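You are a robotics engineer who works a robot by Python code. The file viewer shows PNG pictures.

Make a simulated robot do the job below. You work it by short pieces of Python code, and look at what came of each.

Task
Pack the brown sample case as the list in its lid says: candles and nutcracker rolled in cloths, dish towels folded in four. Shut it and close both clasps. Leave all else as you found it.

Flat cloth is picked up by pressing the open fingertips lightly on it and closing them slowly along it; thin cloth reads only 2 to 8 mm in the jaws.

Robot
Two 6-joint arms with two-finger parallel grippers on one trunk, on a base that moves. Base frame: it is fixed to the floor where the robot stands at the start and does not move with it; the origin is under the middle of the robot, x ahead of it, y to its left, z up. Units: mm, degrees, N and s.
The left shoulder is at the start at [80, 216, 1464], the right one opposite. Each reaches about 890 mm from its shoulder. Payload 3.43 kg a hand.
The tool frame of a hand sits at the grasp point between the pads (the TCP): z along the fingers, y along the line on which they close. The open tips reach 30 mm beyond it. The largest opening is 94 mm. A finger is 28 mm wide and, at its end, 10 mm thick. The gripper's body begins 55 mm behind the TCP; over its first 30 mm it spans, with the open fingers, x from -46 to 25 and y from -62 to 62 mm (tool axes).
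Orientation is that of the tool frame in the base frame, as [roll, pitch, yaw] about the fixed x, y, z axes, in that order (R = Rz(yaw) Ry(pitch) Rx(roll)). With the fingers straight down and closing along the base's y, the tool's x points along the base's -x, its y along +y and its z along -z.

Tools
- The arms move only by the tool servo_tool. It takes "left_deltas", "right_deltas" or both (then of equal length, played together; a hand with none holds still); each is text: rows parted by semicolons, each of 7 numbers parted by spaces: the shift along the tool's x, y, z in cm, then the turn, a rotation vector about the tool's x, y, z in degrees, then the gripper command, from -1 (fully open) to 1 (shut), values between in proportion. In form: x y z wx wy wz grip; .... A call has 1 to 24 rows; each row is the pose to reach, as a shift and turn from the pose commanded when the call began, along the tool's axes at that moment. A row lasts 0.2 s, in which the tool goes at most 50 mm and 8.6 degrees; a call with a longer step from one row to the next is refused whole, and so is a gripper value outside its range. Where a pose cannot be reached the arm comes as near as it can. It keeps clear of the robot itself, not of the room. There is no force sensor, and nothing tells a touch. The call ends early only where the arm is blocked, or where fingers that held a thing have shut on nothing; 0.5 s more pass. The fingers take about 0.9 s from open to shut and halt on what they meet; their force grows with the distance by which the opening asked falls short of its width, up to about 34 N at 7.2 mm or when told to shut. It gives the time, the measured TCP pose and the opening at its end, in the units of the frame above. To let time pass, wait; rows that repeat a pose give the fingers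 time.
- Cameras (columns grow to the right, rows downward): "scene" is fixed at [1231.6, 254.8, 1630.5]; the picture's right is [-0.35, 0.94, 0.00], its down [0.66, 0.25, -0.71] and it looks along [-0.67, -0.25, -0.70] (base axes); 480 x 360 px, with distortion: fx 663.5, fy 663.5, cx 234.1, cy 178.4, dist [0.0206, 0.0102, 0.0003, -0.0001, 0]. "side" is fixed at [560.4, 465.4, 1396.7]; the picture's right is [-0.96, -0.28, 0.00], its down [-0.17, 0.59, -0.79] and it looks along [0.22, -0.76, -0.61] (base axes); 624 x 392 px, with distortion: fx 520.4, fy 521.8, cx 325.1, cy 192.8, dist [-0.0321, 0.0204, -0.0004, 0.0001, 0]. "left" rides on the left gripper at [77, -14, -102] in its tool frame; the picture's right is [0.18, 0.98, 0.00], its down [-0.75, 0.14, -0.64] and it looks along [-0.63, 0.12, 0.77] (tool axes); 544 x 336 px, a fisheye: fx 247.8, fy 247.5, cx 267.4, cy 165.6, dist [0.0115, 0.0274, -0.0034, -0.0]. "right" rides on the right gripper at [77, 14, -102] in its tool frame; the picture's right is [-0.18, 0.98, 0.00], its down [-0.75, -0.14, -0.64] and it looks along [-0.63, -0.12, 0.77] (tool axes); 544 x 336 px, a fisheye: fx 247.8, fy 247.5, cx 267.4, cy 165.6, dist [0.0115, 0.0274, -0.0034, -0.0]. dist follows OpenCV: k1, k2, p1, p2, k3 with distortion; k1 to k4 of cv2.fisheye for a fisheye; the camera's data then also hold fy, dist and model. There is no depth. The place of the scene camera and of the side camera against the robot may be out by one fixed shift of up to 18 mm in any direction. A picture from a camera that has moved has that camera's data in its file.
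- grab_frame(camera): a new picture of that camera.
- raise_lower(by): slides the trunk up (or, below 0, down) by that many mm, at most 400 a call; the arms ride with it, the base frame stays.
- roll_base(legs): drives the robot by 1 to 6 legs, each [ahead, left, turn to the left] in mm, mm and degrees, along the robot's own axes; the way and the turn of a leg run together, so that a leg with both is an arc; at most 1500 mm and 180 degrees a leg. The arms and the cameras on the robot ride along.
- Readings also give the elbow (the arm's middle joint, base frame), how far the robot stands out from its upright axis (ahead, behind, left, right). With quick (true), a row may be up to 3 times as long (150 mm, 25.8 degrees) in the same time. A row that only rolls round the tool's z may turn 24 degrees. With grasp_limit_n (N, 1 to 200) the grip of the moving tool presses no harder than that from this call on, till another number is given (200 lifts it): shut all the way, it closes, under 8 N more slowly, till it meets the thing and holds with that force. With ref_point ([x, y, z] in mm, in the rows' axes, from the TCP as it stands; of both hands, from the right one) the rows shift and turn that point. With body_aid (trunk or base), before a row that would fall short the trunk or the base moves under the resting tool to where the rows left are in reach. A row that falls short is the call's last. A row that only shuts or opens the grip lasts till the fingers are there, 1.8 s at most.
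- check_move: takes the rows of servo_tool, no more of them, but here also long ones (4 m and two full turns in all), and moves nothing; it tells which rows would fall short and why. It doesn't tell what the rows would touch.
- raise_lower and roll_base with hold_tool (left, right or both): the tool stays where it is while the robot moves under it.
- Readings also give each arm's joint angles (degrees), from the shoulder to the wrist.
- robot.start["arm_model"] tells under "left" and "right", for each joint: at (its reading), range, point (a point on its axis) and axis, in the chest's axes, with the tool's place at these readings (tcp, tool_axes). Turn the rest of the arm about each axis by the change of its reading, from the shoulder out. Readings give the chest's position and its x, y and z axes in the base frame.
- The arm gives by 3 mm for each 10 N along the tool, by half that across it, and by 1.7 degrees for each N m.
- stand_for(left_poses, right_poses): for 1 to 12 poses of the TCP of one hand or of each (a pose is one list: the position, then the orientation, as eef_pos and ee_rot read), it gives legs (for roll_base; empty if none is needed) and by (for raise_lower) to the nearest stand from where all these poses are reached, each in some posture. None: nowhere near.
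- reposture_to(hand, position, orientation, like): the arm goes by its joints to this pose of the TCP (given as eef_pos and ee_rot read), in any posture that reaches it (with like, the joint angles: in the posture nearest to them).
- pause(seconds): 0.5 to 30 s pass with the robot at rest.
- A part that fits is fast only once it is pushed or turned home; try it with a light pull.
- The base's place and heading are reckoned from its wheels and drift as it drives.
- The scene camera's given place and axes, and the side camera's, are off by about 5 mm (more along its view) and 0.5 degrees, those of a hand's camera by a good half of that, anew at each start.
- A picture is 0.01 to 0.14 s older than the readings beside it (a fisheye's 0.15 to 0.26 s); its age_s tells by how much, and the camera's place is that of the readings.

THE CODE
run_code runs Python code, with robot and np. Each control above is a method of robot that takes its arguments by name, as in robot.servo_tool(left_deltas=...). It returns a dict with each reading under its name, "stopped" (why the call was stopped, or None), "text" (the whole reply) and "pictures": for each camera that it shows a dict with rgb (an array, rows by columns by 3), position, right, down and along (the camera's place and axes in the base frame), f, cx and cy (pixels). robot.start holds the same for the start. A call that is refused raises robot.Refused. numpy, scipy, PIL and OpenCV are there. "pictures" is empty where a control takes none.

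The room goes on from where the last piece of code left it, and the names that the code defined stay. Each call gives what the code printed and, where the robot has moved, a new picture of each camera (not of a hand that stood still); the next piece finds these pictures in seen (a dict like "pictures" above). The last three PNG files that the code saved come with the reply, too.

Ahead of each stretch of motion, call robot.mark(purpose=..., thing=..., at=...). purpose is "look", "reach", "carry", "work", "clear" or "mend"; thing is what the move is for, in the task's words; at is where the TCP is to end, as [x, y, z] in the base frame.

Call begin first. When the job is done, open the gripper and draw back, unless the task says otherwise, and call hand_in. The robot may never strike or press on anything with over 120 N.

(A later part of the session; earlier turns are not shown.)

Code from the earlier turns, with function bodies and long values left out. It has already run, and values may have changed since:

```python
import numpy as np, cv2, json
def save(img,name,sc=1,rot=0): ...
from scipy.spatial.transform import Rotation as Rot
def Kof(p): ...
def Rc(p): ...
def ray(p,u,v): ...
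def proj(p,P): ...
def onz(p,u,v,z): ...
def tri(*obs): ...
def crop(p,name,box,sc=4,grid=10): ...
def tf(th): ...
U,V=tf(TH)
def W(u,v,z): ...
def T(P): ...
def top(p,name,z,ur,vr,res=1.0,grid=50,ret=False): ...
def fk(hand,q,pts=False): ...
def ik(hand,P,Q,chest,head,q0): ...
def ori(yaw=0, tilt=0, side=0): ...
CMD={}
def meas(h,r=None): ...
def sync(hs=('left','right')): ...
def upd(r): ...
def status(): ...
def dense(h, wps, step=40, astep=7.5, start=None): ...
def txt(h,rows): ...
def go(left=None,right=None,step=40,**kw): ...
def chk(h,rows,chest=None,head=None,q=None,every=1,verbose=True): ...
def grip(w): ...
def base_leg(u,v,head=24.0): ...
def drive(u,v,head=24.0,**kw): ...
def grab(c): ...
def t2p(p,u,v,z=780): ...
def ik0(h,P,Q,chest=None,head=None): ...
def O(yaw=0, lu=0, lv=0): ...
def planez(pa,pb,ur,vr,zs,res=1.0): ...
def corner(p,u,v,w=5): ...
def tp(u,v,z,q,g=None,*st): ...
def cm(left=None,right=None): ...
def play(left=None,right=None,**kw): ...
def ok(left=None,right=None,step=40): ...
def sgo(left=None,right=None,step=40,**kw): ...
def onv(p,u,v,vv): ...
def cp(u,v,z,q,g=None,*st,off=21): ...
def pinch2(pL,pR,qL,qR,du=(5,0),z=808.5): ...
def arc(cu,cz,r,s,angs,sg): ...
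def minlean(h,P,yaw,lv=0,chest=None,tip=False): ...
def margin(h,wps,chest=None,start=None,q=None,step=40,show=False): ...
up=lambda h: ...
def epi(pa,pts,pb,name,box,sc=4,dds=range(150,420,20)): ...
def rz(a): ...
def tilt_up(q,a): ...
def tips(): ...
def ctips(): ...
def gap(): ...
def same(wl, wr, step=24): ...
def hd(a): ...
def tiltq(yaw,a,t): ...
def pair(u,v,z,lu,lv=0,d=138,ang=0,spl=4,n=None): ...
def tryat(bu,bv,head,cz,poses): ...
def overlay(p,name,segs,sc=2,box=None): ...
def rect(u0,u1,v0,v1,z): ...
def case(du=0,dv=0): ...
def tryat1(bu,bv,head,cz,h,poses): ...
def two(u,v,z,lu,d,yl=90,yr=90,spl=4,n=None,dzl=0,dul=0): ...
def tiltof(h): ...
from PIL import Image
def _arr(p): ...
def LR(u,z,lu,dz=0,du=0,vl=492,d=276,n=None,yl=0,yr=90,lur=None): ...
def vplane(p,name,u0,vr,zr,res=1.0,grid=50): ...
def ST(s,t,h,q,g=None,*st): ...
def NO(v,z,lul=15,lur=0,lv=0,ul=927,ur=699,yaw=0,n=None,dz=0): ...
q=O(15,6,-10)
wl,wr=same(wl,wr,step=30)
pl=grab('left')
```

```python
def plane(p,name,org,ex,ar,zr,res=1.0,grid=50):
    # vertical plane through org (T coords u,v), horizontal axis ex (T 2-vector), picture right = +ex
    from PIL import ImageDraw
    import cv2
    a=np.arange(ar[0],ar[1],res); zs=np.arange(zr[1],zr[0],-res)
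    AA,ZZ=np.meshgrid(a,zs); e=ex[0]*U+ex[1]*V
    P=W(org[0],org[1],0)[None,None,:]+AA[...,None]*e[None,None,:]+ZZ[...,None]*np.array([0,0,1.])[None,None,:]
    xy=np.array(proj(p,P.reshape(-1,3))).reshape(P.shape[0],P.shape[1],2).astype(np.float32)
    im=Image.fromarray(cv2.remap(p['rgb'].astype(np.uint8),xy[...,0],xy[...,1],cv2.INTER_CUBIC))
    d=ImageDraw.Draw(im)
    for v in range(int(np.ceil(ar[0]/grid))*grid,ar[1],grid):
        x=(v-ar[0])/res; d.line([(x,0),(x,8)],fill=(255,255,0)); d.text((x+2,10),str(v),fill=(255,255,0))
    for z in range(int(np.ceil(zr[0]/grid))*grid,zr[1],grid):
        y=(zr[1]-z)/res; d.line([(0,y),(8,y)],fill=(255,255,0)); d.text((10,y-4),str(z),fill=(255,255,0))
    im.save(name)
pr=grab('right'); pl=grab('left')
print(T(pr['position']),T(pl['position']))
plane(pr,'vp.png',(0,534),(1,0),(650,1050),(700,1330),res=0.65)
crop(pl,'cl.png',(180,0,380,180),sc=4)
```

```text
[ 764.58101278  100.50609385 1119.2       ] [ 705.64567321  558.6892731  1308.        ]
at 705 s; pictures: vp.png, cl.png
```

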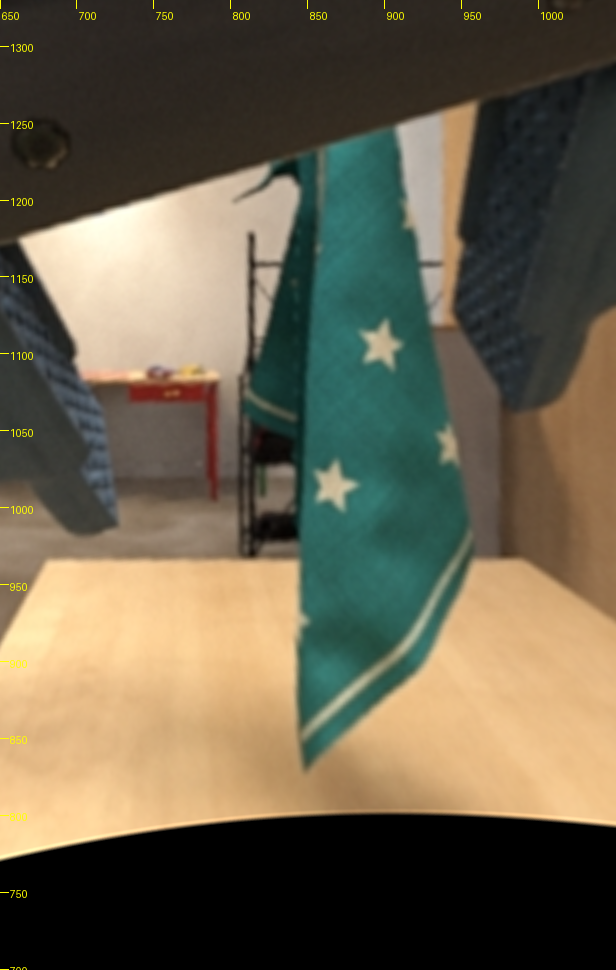

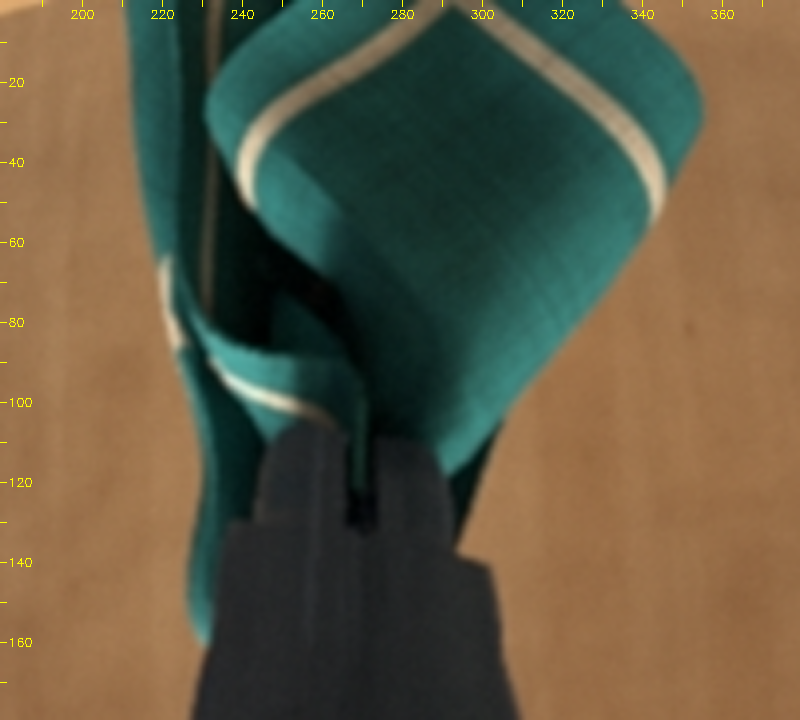

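```python
crop(pr,'cr.png',(230,170,310,230),sc=10,grid=10)
print(proj(pr,W(802,534,1198)))
r=tri((pr,273,204.5),(pl,293,-3)); print(r)
```

```text
[[277.49067107 201.98789667]]
(array([ 518.3,  838.3, 1211.5]), [[-1.8, 1.6], [0.8, -8.0]])
at 705 s; pictures: cr.png
```

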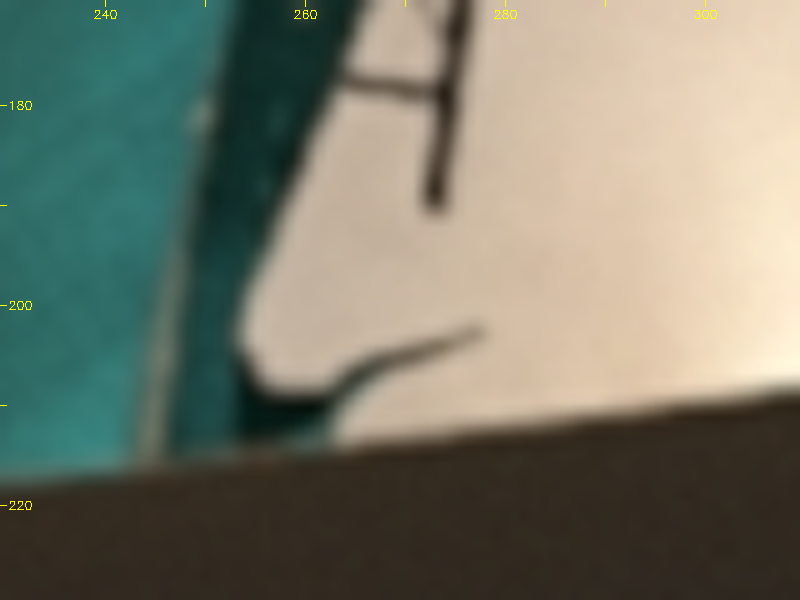

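```python
def Rz(a): return Rot.from_euler('z',a,degrees=True).as_matrix()
def Q(head,lean,roll): return Rz(head)@O(roll,lean,0)
qL0=CMD['left'][1].copy(); tL0=tips()[0].copy()
off=np.array([803,557,1201])-tL0
for rot,tl,ah in [(0,tL0,0),(25,np.array([900,500,1280]),20),(45,np.array([900,520,1280]),35)]:
    c=tl+Rz(rot)@off; d=np.r_[hd(ah)[:2]*np.cos(np.radians(15)),np.sin(np.radians(15))]
    print(rot,c.round())
    tryat(280,436,24,1500,[(tp(*tl,Rz(rot)@qL0),tp(*(c+k*d),Q(ah,105,90))) for k in (-50,32)])
```

```text
0 [ 803.  557. 1201.]
[ 833.  538. 1299.] [(0.0, [-16, 19, 134, -5, -104, -10]), (15.2, [-63, 3, 89, 72, 64, -172])]
[ 833.  538. 1299.] [(0.0, [-16, 19, 134, -5, -104, -10]), (12.6, [-54, 10, 85, 72, 54, -172])]
25 [ 844.  499. 1202.]
[ 879.  494. 1300.] [(0.0, [-29, 28, 116, -32, -103, 12]), (0.0, [-40, -11, 106, 61, 22, -154])]
[ 879.  494. 1300.] [(0.0, [-29, 28, 116, -32, -103, 12]), (0.0, [-35, 1, 98, 65, 16, -158])]
45 [ 847.  499. 1202.]
[ 882.  507. 1300.] [(0.0, [-31, 32, 108, -46, -108, 25]), (31.4, [-26, -12, 113, 84, -9, -172])]
[ 882.  507. 1300.] [(0.0, [-31, 32, 108, -46, -108, 25]), (20.4, [-27, 0, 102, 84, -7, -172])]
at 705 s; pictures: none, as the robot has not moved
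```

```python
rot=22; tl=np.array([905,495,1280]); c=tl+Rz(rot)@off; ah=15
d=np.r_[hd(ah)[:2]*np.cos(np.radians(12)),np.sin(np.radians(12))]
qR=Q(ah,102,90)
wl=[tp(*tl,Rz(rot)@qL0,1.0,-14)]
wr=[tp(790,400,1150,Q(25,70,90),grip(60),-8),tp(*(c-65*d),qR,grip(50),-6)]
print(c,ok(wl,wr))
```

```text
[ 848.52057645  496.69063784 1201.60422409] True
at 705 s; pictures: scene, side
```

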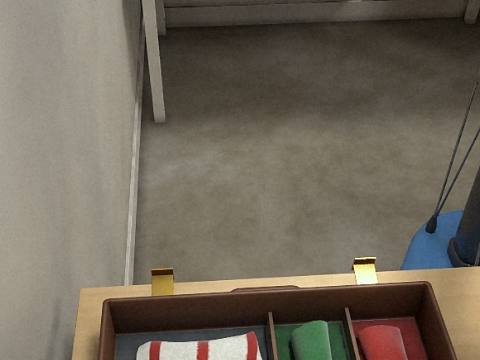

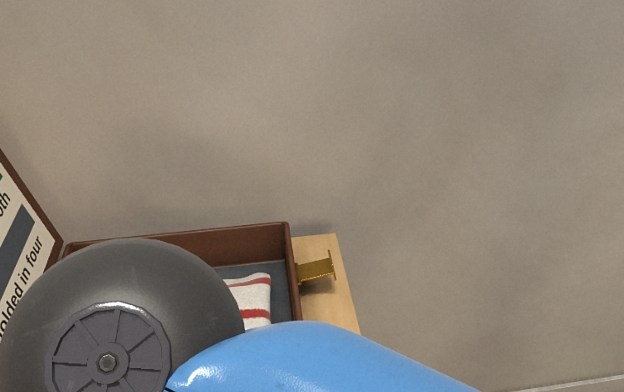

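```python
robot.mark(purpose='reach',thing='teal dish towel, first corner',at=[float(x) for x in W(*(c-95*d))])
go(wl,wr)
robot.pause(seconds=0.5)
status(); print(tips())
pl=grab('left');pr=grab('right')
crop(pr,'cr.png',(130,0,410,220),sc=4)
crop(pl,'cl.png',(180,0,380,180),sc=4)
```

```text
left T [ 882.1  488.7 1300.6] cmd [ 883.4  490.2 1299.5] rot err 0.4 w 2.7 q [-28.0, 28.3, 0.0, 116.5, -29.4, -102.1, 9.4]
right T [ 758.3  471.2 1182.6] cmd [ 759.2  472.8 1182. ] rot err 0.2 w 49.6 q [-44.6, -11.6, 0.0, 108.7, -101.9, -29.8, 7.0]
base T [284.1 435. ] head 24.0 chest z 1500.3 t 708.9 stopped None
[array([ 903.71574826,  493.26884077, 1281.04216014]), array([ 786.17996643,  478.69928635, 1188.73335751])]
at 710 s; pictures: scene, right, left, side, cr.png, cl.png
```

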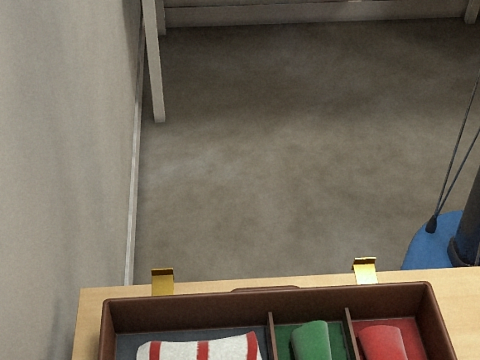

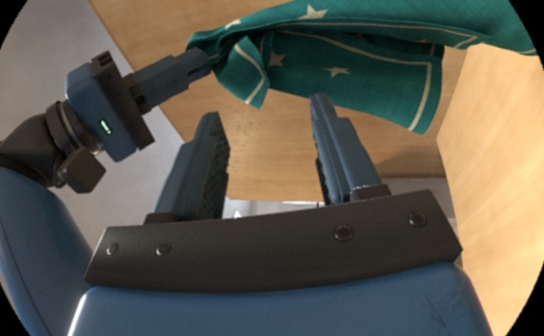

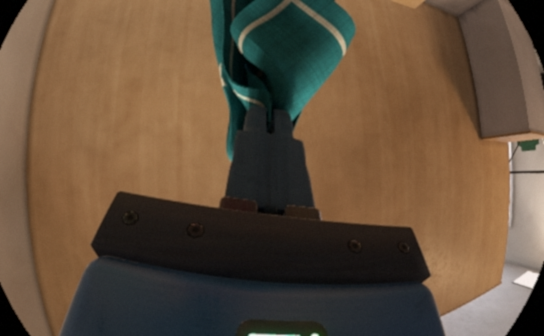

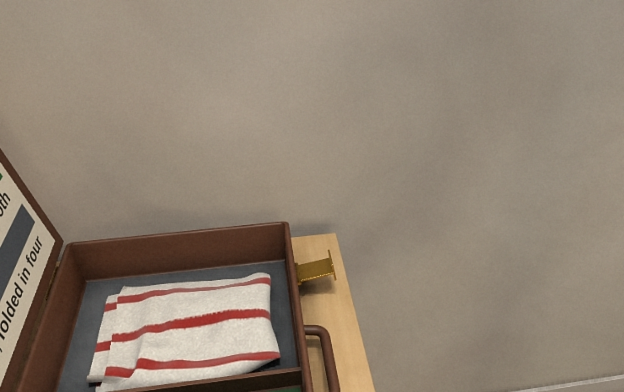

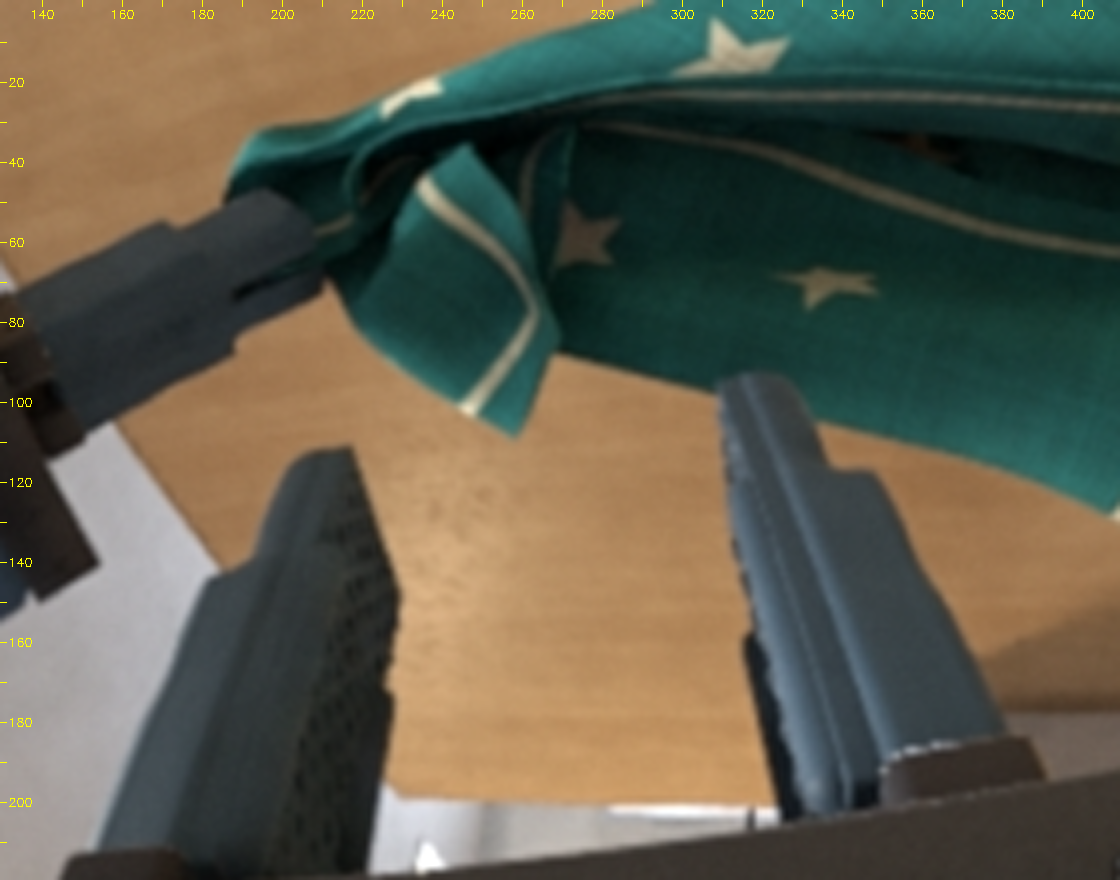

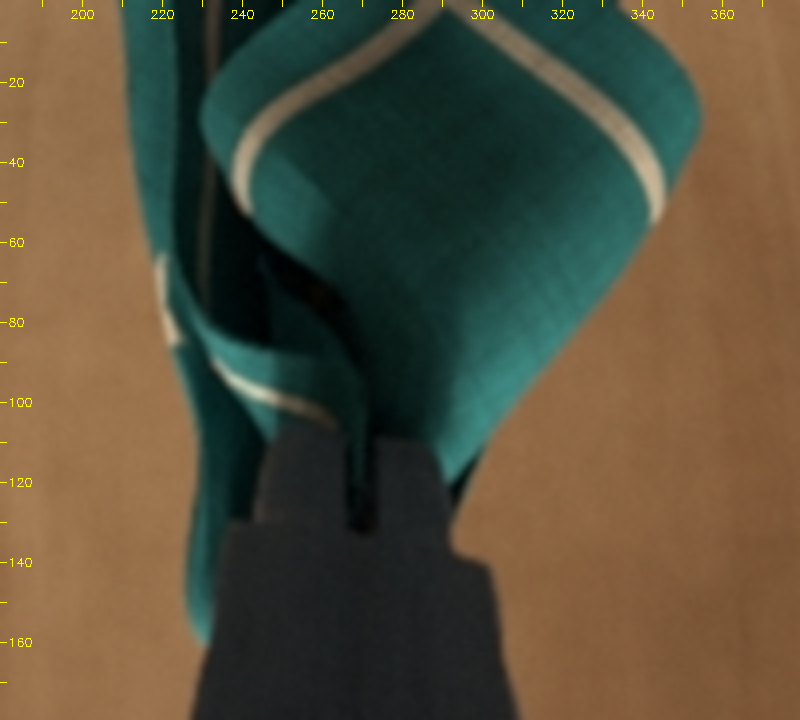

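```python
for a,b in [((263,78),(291,0)),((235,44),(240,45)),((246,102),(345,50))]:
    X,e=tri((pr,*a),(pl,*b)); print(T(X).round(1),e)
print(proj(pr,W(*c)))
pr2=pr
top_=None
im=Image.fromarray(pr['rgb'].astype(np.uint8)).rotate(-90,expand=True).resize((672,1088)); im.save('rr.png')
```

```text
[ 870.2  502.  1211.3] [[0.3, 0.7], [-1.2, 0.5]]
[ 890.3  473.4 1234. ] [[1.2, 1.8], [-3.2, 1.4]]
[ 874.8  534.2 1239.1] [[0.4, 1.2], [-2.1, 0.7]]
[[268.80601062  87.83288006]]
at 710 s; pictures: rr.png
```

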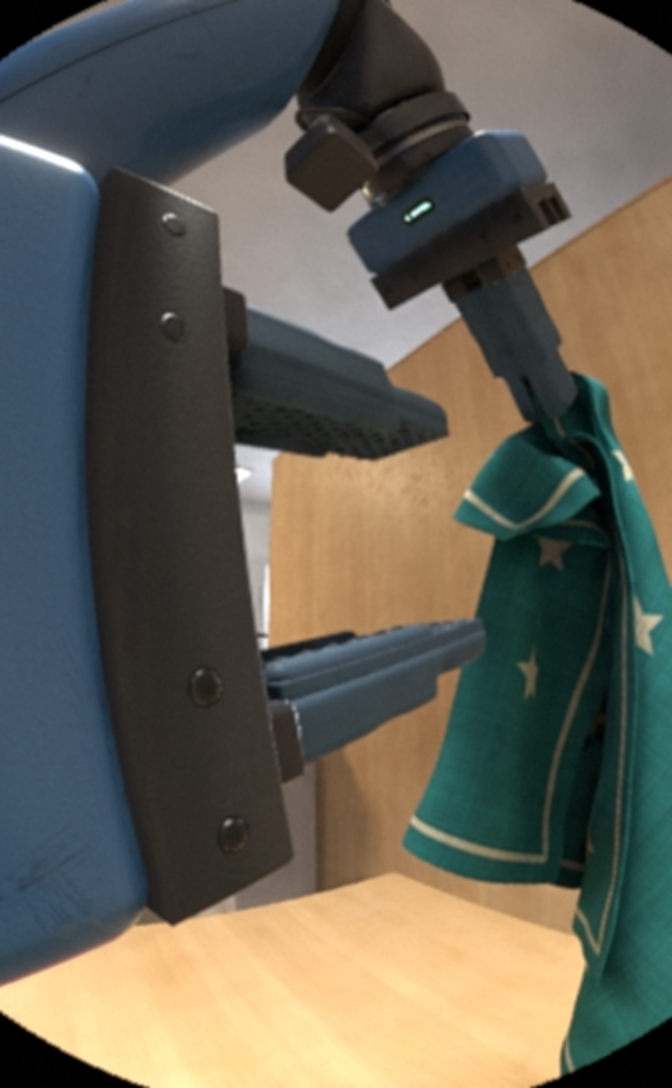

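```python
qR=Q(14,108,90); d=qR[:,2]; dT=np.array([d@U,d@V,d[2]])
g0=np.array([881,503,1216.])
robot.mark(purpose='reach',thing='teal dish towel, first corner',at=[float(x) for x in W(*(g0-30*dT))])
wr=[tp(*(g0-45*dT),qR,grip(48),-3),tp(*g0,qR,grip(46),-3),(None,None,1.0,-5),(None,None,1.0,-1)]
sgo(None,wr)
status()
pl=grab('left');pr=grab('right')
im=Image.fromarray(pr['rgb'].astype(np.uint8)).rotate(-90,expand=True).resize((672,1088)); im.save('rr.png')
```

```text
left T [ 882.3  488.5 1300.3] cmd [ 883.4  490.2 1299.5] rot err 0.3 w 2.7 q [-28.0, 28.3, 0.0, 116.4, -29.4, -102.0, 9.5]
right T [ 852.7  494.3 1207.5] cmd [ 853.8  496.2 1206.9] rot err 0.2 w 2.1 q [-37.0, 3.1, 0.0, 94.1, -117.7, -25.2, 22.5]
base T [284. 435.] head 24.0 chest z 1500.3 t 723.3 stopped None
at 723 s; pictures: scene, right, side, rr.png
```

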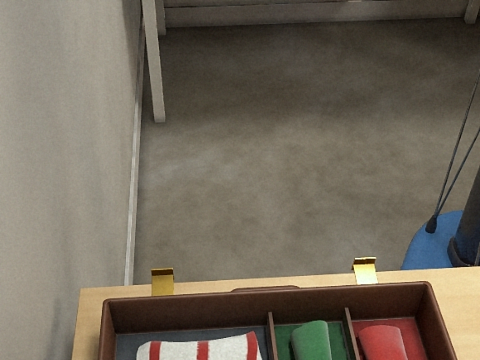

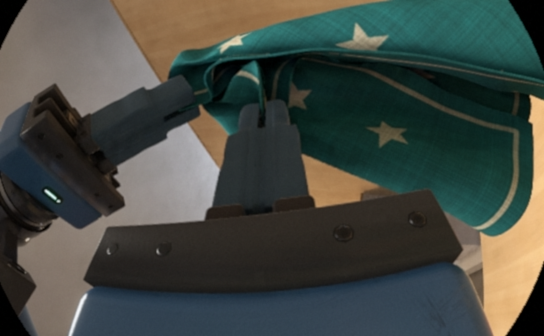

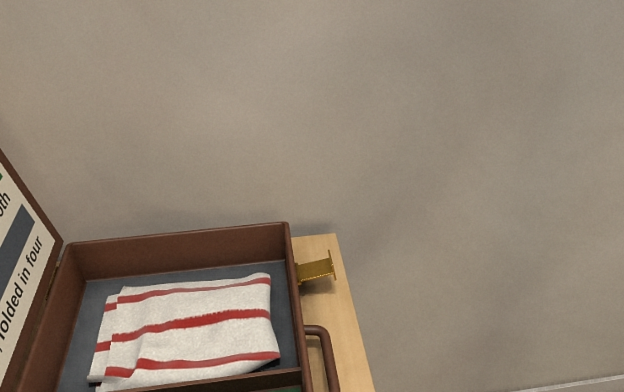

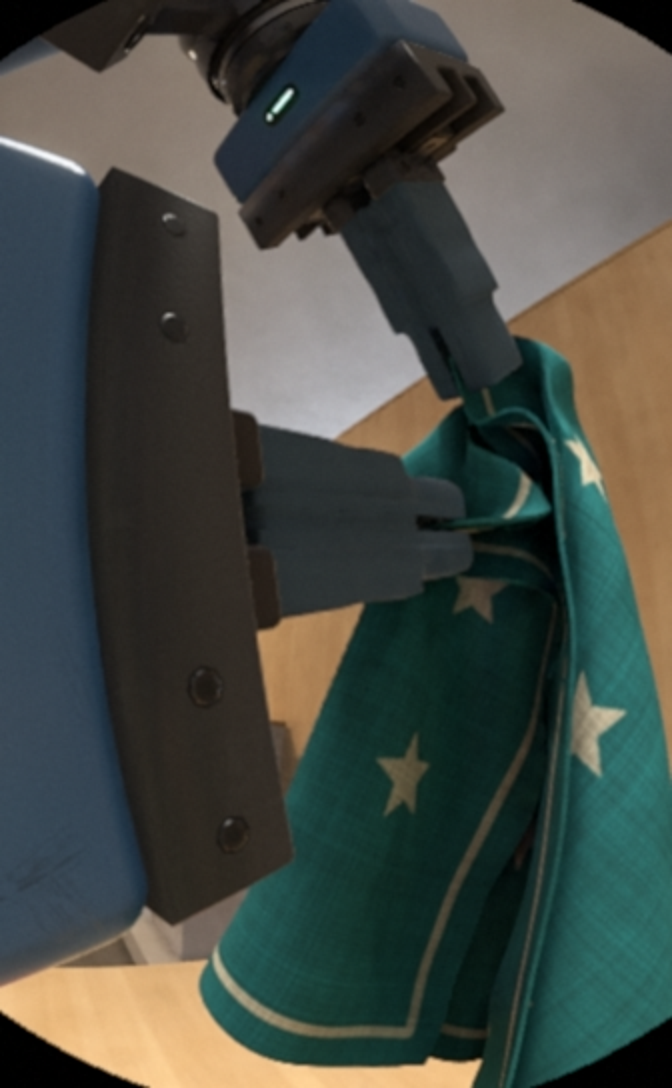

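```python
X,e=tri((pr2,430,62.5),(pr,516,130)); print(T(X).round(),e)
X,e=tri((pr2,412,130),(pr,477,228)); print(T(X).round(),e)
X,e=tri((pr2,336,71),(pr,387,134)); print('star',T(X).round(),e)
X,e=tri((pr2,276,59),(pr,299,97)); print('star',T(X).round(),e)
X,e=tri((pr2,312,13),(pr,362,40)); print('star',T(X).round(),e)
```

```text
[ 904.  514. 1046.] [[-0.6, 0.9], [1.1, -1.1]]
[ 849.  555. 1072.] [[-0.3, 0.2], [0.5, -0.3]]
star [ 886.  511. 1145.] [[0.0, -0.0], [-0.0, 0.0]]
star [ 925.  515. 1208.] [[0.9, 0.0], [-1.3, -0.1]]
star [ 891.  452. 1160.] [[-0.1, 0.1], [0.1, -0.1]]
at 723 s; pictures: none, as the robot has not moved
```

```python
robot.mark(purpose='reach',thing='teal dish towel, second corner',at=[float(x) for x in W(770,590,1110)])
qL=CMD['left'][1]; tl=tips()[0]
wl=[tp(*tl,qL,grip(40),-3),tp(870,545,1315,Rz(-8)@qL,grip(60),-4),tp(810,600,1230,Q(0,62,-50),grip(80),-7),tp(800,580,1100,Q(-12,75,-90),grip(85),-7)]
wr=[(None,None,1.0,-4),tp(895,450,1235,Q(14,95,90),1.0,-4),tp(920,400,1310,Q(15,75,90),1.0,-6),tp(930,390,1360,Q(15,68,90),1.0,-7)]
print(ok(wl,wr))
```

```text
True
at 723 s; pictures: scene, side
```

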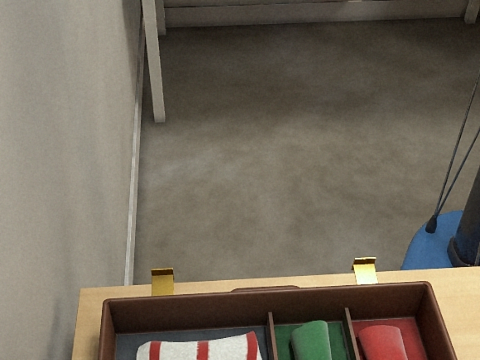

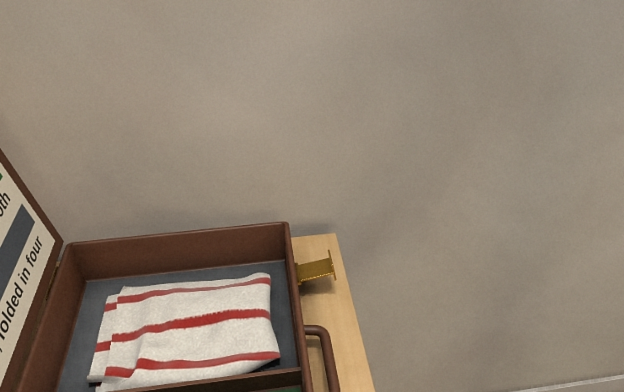

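```python
go(wl,wr)
robot.pause(seconds=0.6)
status(); print(tips())
pl=grab('left');pr=grab('right'); pL1=pl
im=Image.fromarray(pl['rgb'].astype(np.uint8)).rotate(90,expand=True).resize((672,1088)); im.save('ll.png')
```

```text
left T [ 770.7  584.4 1108.2] cmd [ 772.1  585.9 1107.6] rot err 0.1 w 85.6 q [-7.0, -22.3, 0.0, 120.8, 12.5, -24.0, -102.9]
right T [ 902.3  381.1 1372. ] cmd [ 903.6  382.9 1371.1] rot err 0.1 w 2.1 q [-17.3, 25.2, 0.0, 126.2, -2.4, -83.4, -88.7]
base T [284. 435.] head 24.0 chest z 1500.3 t 729.0 stopped None
[array([ 798.63410942,  578.52223412, 1100.61459416]), array([ 928.74895948,  388.23670511, 1360.94912233])]
at 731 s; pictures: scene, right, left, side, ll.png
```

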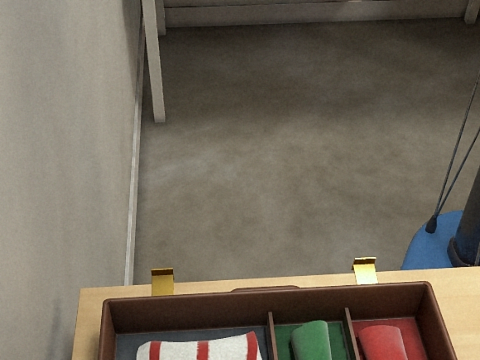

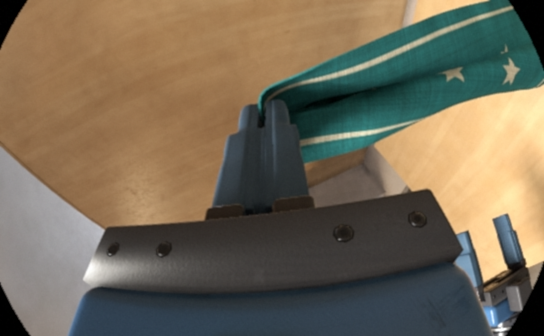

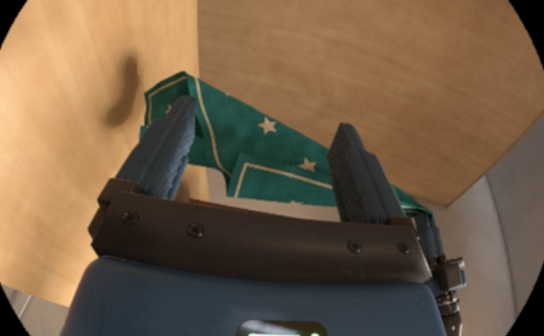

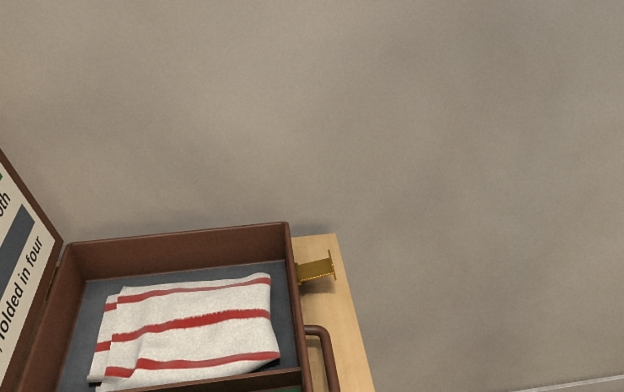

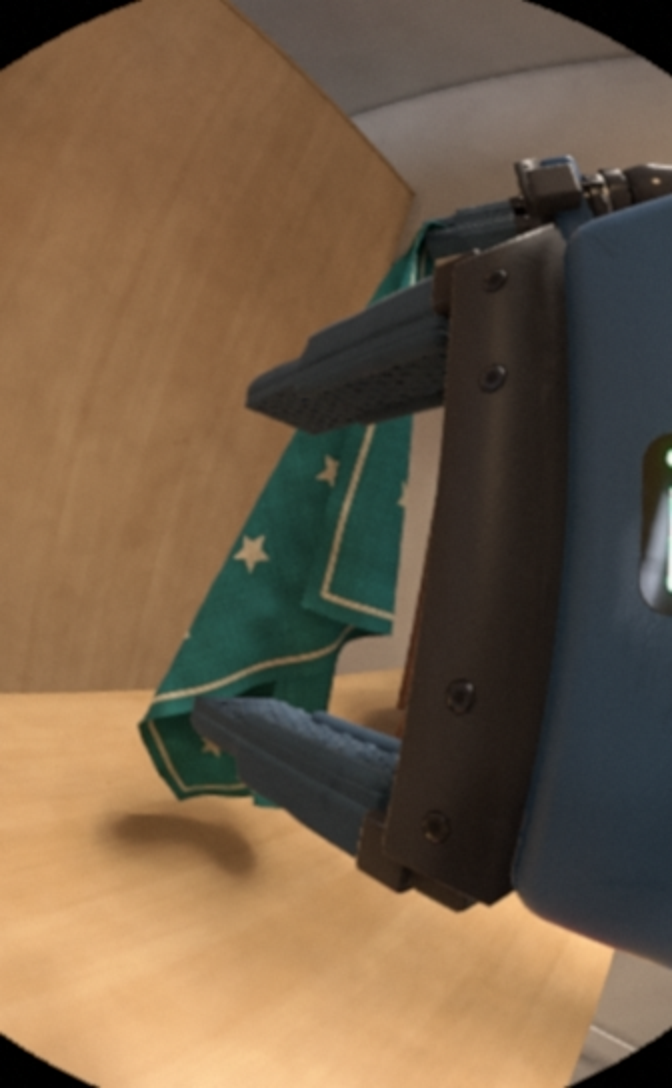

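```python
pl=grab('left'); pL1=pl; pr=grab('right')
cp=T(pl['position']); print(cp)
dv=np.array([930,390])-cp[:2]; dv/=np.linalg.norm(dv); ex=np.array([dv[1],-dv[0]]); print(dv,ex)
plane(pl,'vp.png',(930,390),ex,(-220,150),(760,1400),res=0.65)
crop(pr,'cr.png',(344,0,544,160),sc=4)
```

```text
[ 687.23618482  680.83734201 1121.1       ]
[ 0.64080632 -0.76770258] [-0.76770258 -0.64080632]
at 731 s; pictures: vp.png, cr.png
```

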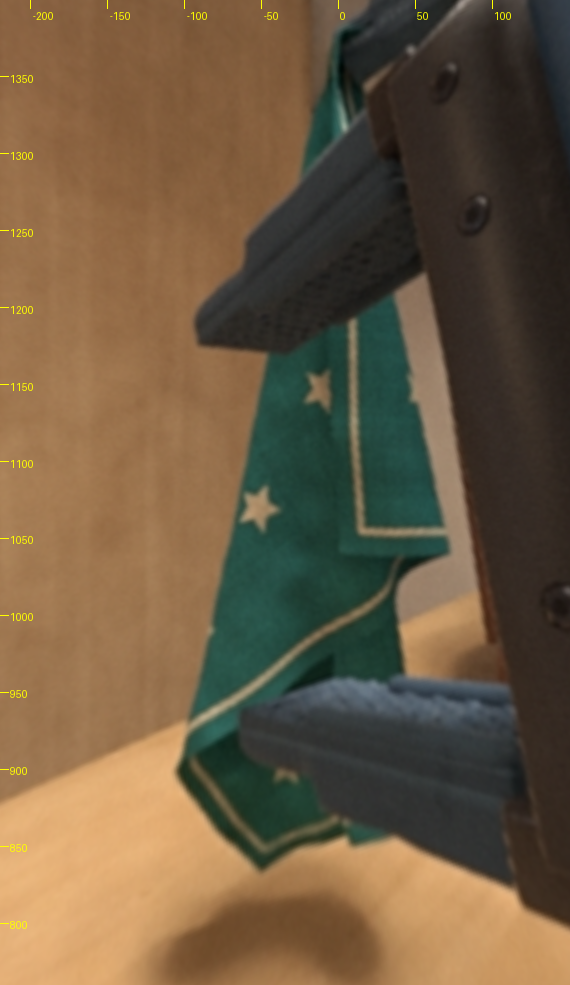

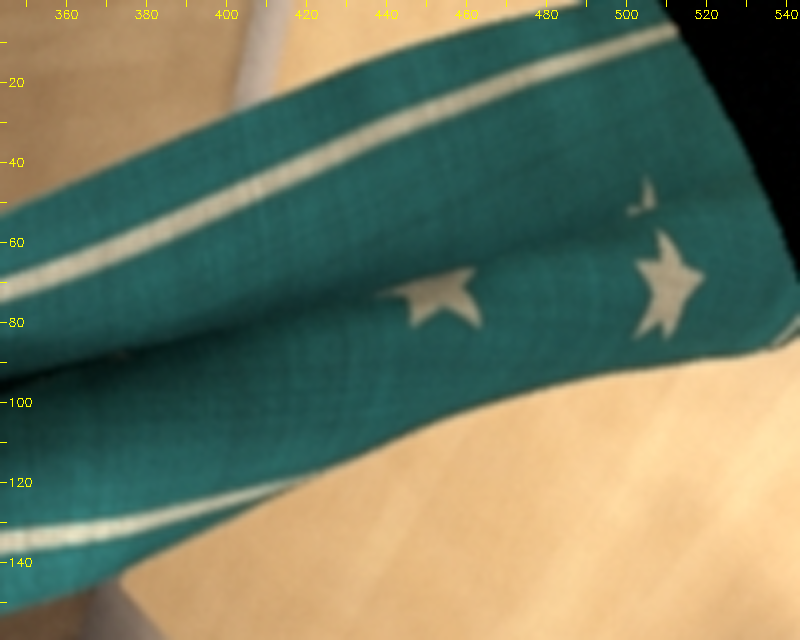

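```python
wl=[tp(850,580,1065,Q(-45,78,-45),grip(70),-7),tp(880,520,1045,Q(-80,80,0),grip(50),-8)]
wr=[tp(890,370,1360,Q(65,68,90),1.0,-15)]
if ok(wl,wr):
    go(wl,wr); robot.pause(seconds=0.6)
status(); print(tips())
pl=grab('left');pr=grab('right'); pL2=pl
im=Image.fromarray(pl['rgb'].astype(np.uint8)).rotate(180,expand=True).resize((1088,672)); im.save('ll.png')
```

```text
left T [ 873.5  547.8 1051.4] cmd [ 875.   548.6 1050.1] rot err 0.3 w 49.8 q [11.1, 24.2, 0.0, 54.7, 79.8, -89.6, -101.4]
right T [ 876.8  343.5 1371.4] cmd [ 878.4  345.2 1371.1] rot err 0.1 w 2.1 q [6.6, 31.6, 0.0, 113.0, 62.5, -97.7, -123.6]
base T [284.1 435. ] head 24.0 chest z 1500.3 t 734.8 stopped None
[array([ 878.4154514 ,  519.13018492, 1046.27765964]), array([ 888.34579875,  368.26334541, 1360.34912233])]
at 738 s; pictures: scene, right, left, side, ll.png
```

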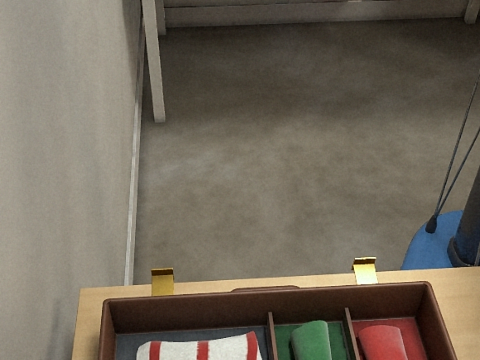

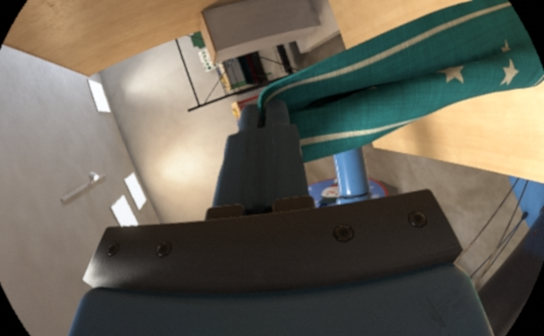

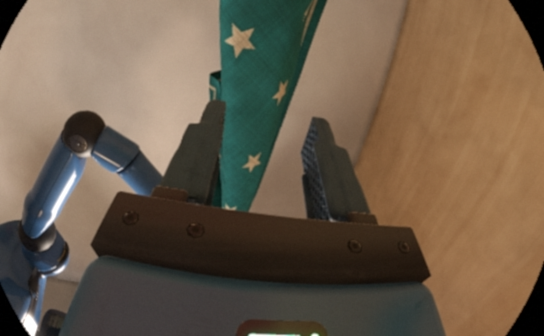

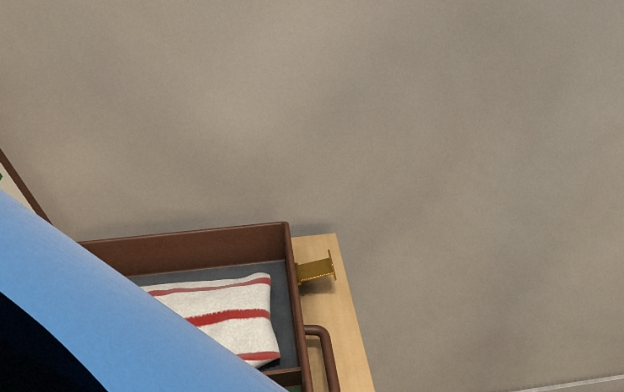

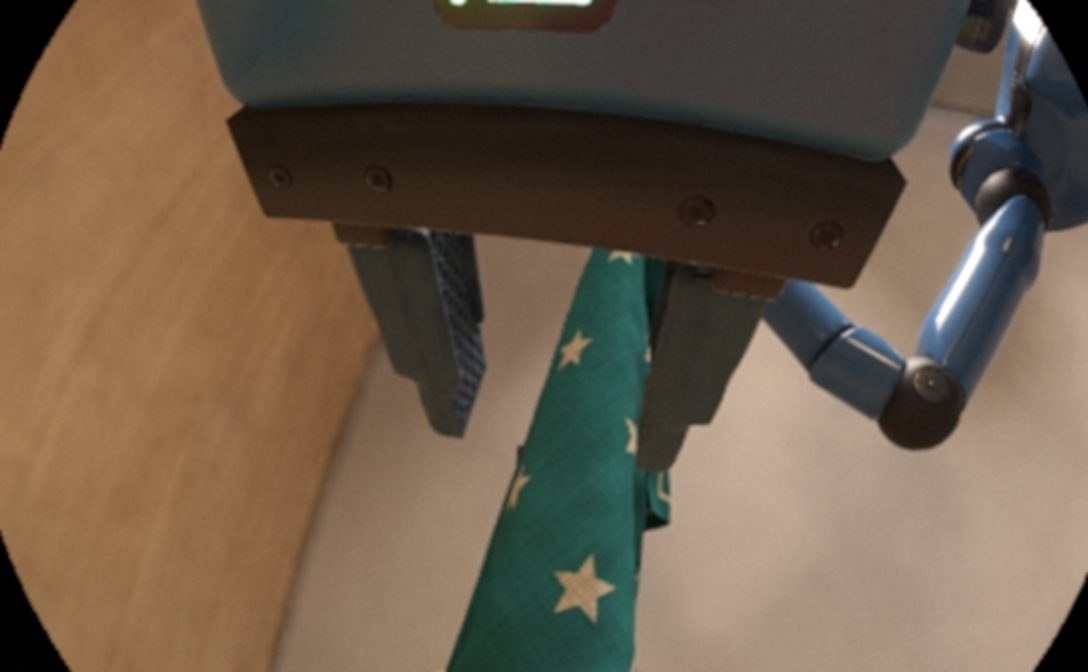

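```python
pl=grab('left'); pL2=pl
cp=T(pl['position']); print(cp)
plane(pl,'vp.png',(0,368),(-1,0),(-980,-800),(940,1160),res=0.25,grid=10)
crop(pl,'cl.png',(190,50,260,130),sc=10)
```

```text
[840.19271024 657.06947857 993.1       ]
at 738 s; pictures: vp.png, cl.png
```

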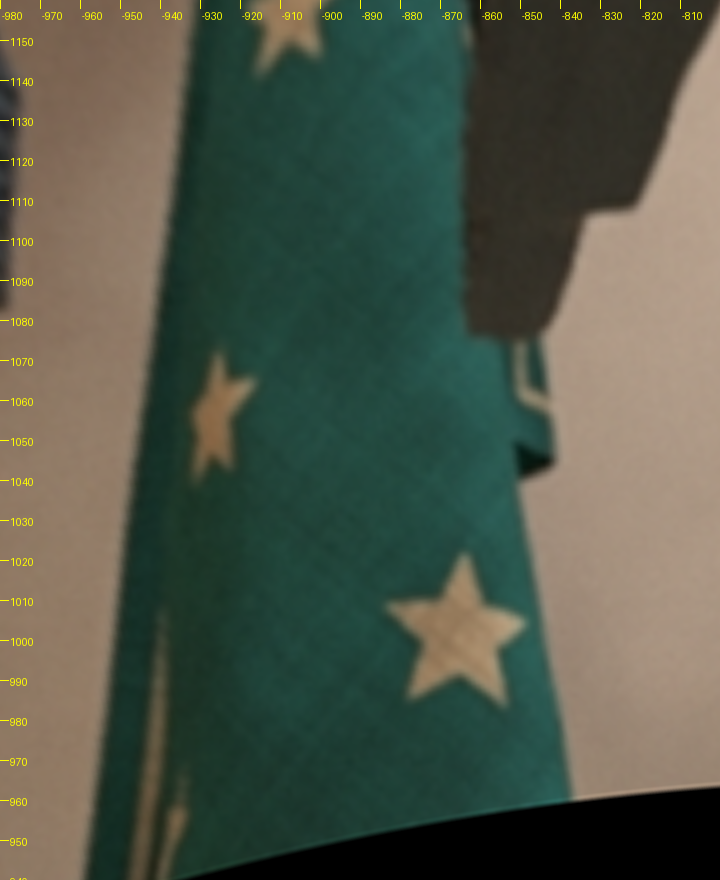

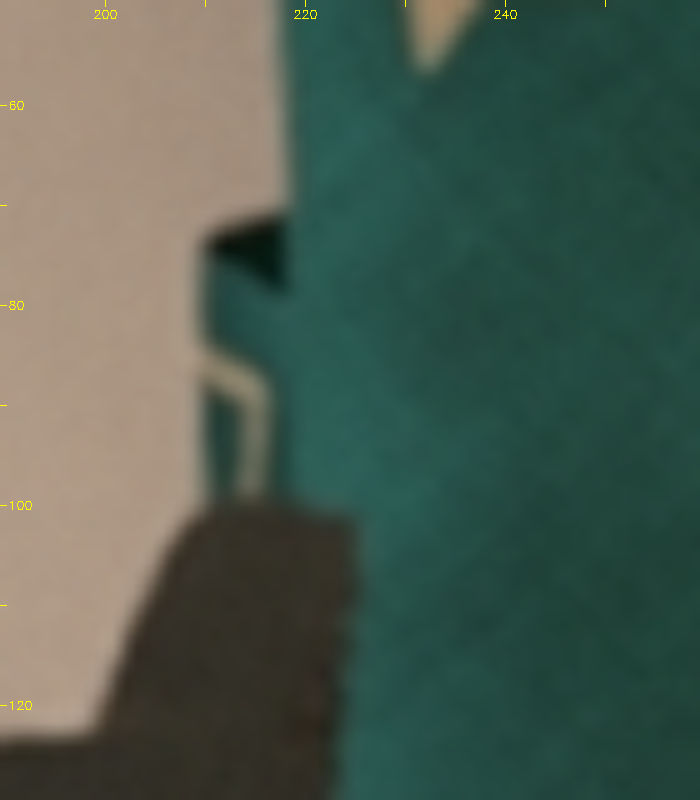

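```python
wl=[tp(830,540,1045,Q(-60,80,0),grip(60),-5),tp(790,440,1045,Q(-25,78,0),grip(60),-12)]
wr=[tp(915,360,1360,Q(20,68,115),1.0,-8),tp(925,340,1360,Q(-20,68,172),1.0,-9)]
tryat(284,435,24,1500,list(zip(wl,wr)))
print(ok(wl,wr))
```

```text
[ 815.  565. 1050.] [(0.0, [14, 2, 85, 80, -74, -90]), (0.0, [-11, 23, 130, 9, -85, -119])]
[ 764.  452. 1051.] [(0.0, [-27, -17, 105, -13, -10, 14]), (0.0, [-28, 29, 119, -44, -89, -148])]
17 rows; left hand would fall short: row 17 (row 17: the arm can't take that pose from this posture; short by 6.0 mm and 2.0 degrees; another posture of the arm reaches the last pose; with body_aid the robot looks for a place from which the rows are in reach)
False
at 738 s; pictures: scene, side
```

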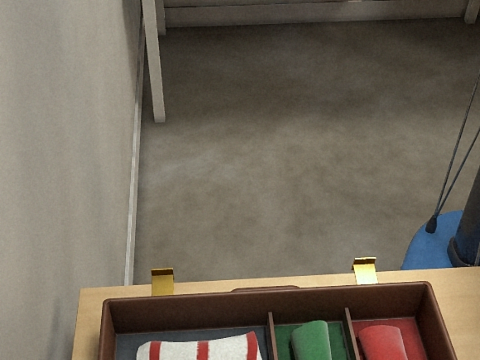

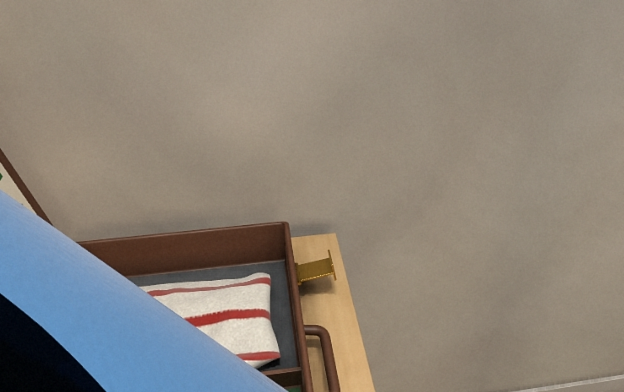

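```python
wl=[tp(845,510,1050,Q(-60,76,0),grip(60),-7),tp(810,465,1050,Q(-42,72,0),grip(60),-13)]
wr=[tp(915,365,1360,Q(15,68,115),1.0,-9),tp(920,360,1360,Q(-35,68,178),1.0,-11)]
tryat(284,435,24,1500,list(zip(wl,wr)))
if ok(wl,wr):
    go(wl,wr); robot.pause(seconds=0.6)
    status(); print(tips())
    pl=grab('left');pr=grab('right'); pL3=pl
    im=Image.fromarray(pl['rgb'].astype(np.uint8)).rotate(180,expand=True).resize((1088,672)); im.save('ll.png')
```

```text
[ 831.  535. 1057.] [(0.0, [9, 3, 88, 75, -70, -84]), (0.0, [-15, 23, 130, 0, -85, -115])]
[ 789.  484. 1059.] [(0.0, [-7, -11, 105, 56, -41, -61]), (0.0, [-35, 34, 107, -61, -95, -142])]
left T [ 787.7  482.7 1060.1] cmd [ 789.2  483.8 1059.1] rot err 0.3 w 60.1 q [-7.8, -11.5, 0.0, 105.5, 56.2, -40.4, -60.7]
right T [ 895.9  374.3 1372. ] cmd [ 897.6  375.7 1371.1] rot err 0.3 w 2.1 q [-34.8, 34.2, 0.0, 107.7, -61.3, -95.6, -142.2]
base T [284. 435.] head 24.0 chest z 1500.3 t 742.5 stopped None
[array([ 808.59644118,  463.90647715, 1051.08233188]), array([ 918.29385822,  358.5235426 , 1361.04390216])]
at 745 s; pictures: scene, right, left, side, ll.png
```

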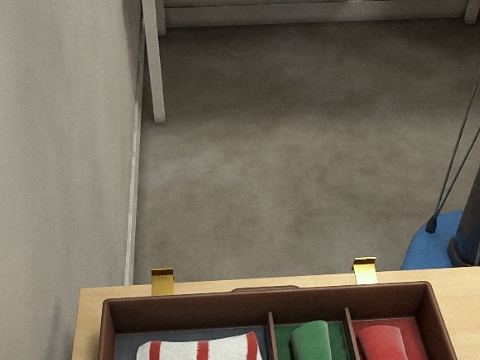

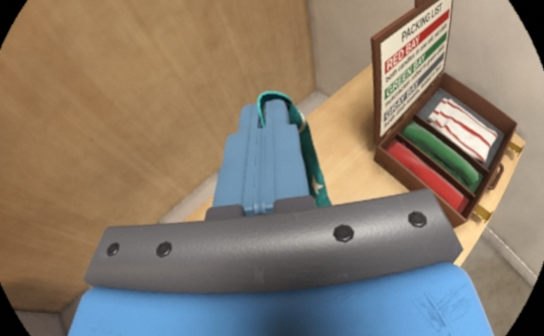

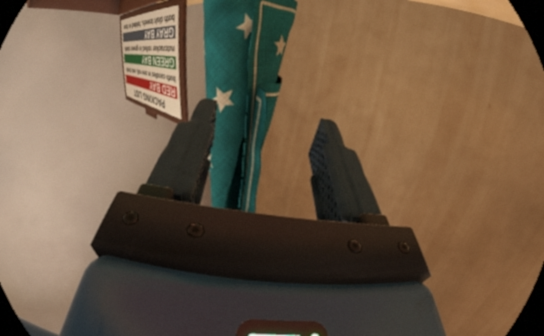

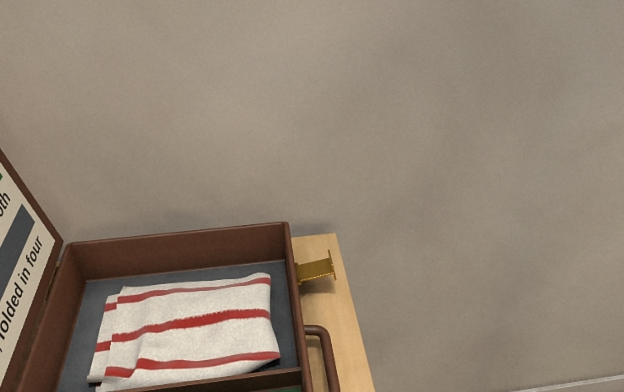

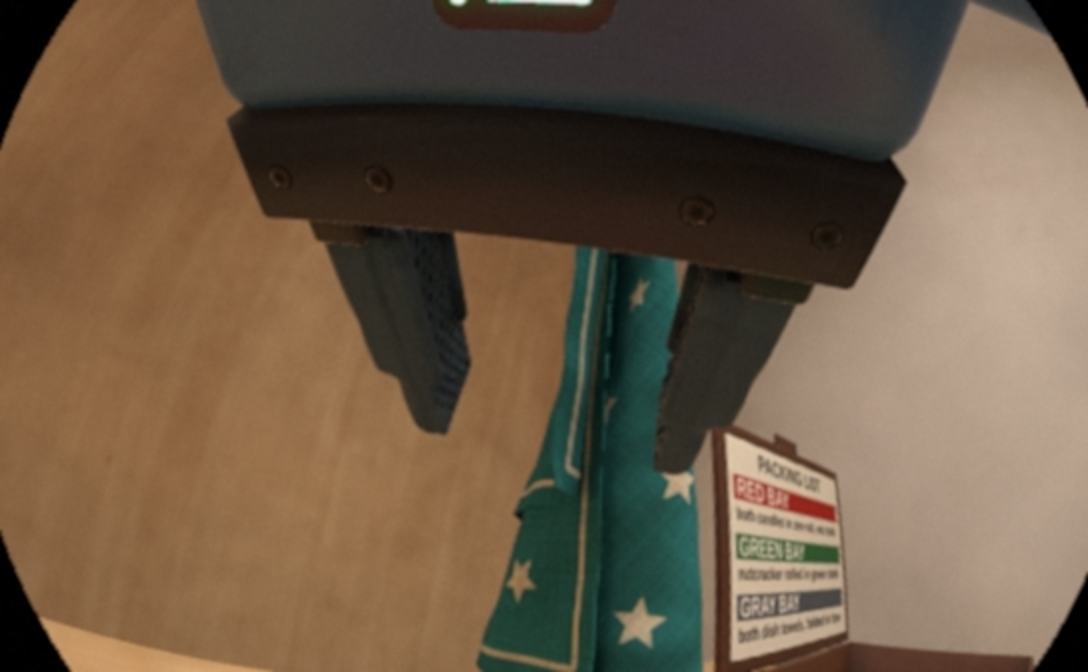

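```python
pl=grab('left'); pL3=pl
def cropr(p,name,box,sc=8):
    im=Image.fromarray(p['rgb'].astype(np.uint8)).crop(box).resize(((box[2]-box[0])*sc,(box[3]-box[1])*sc),Image.BICUBIC)
    a=np.asarray(im).astype(float); a=255*(np.clip(a/255*1.7,0,1)**0.8)
    im=Image.fromarray(a.astype(np.uint8)).rotate(180)
    from PIL import ImageDraw
    d=ImageDraw.Draw(im)
    for x in range((box[0]//10+1)*10,box[2],10):
        X=im.size[0]-(x+.5-box[0])*sc; d.line([(X,0),(X,8)],fill=(255,255,0)); d.text((X-8,10),str(x),fill=(255,255,0))
    for y in range((box[1]//10+1)*10,box[3],10):
        Y=im.size[1]-(y+.5-box[1])*sc; d.line([(0,Y),(8,Y)],fill=(255,255,0)); d.text((10,Y-5),str(y),fill=(255,255,0))
    im.save(name)
cropr(pl,'cl.png',(200,0,320,210),sc=5)
cropr(pl,'cl2.png',(225,55,305,135),sc=11)
```

```text
at 745 s; pictures: cl.png, cl2.png
```

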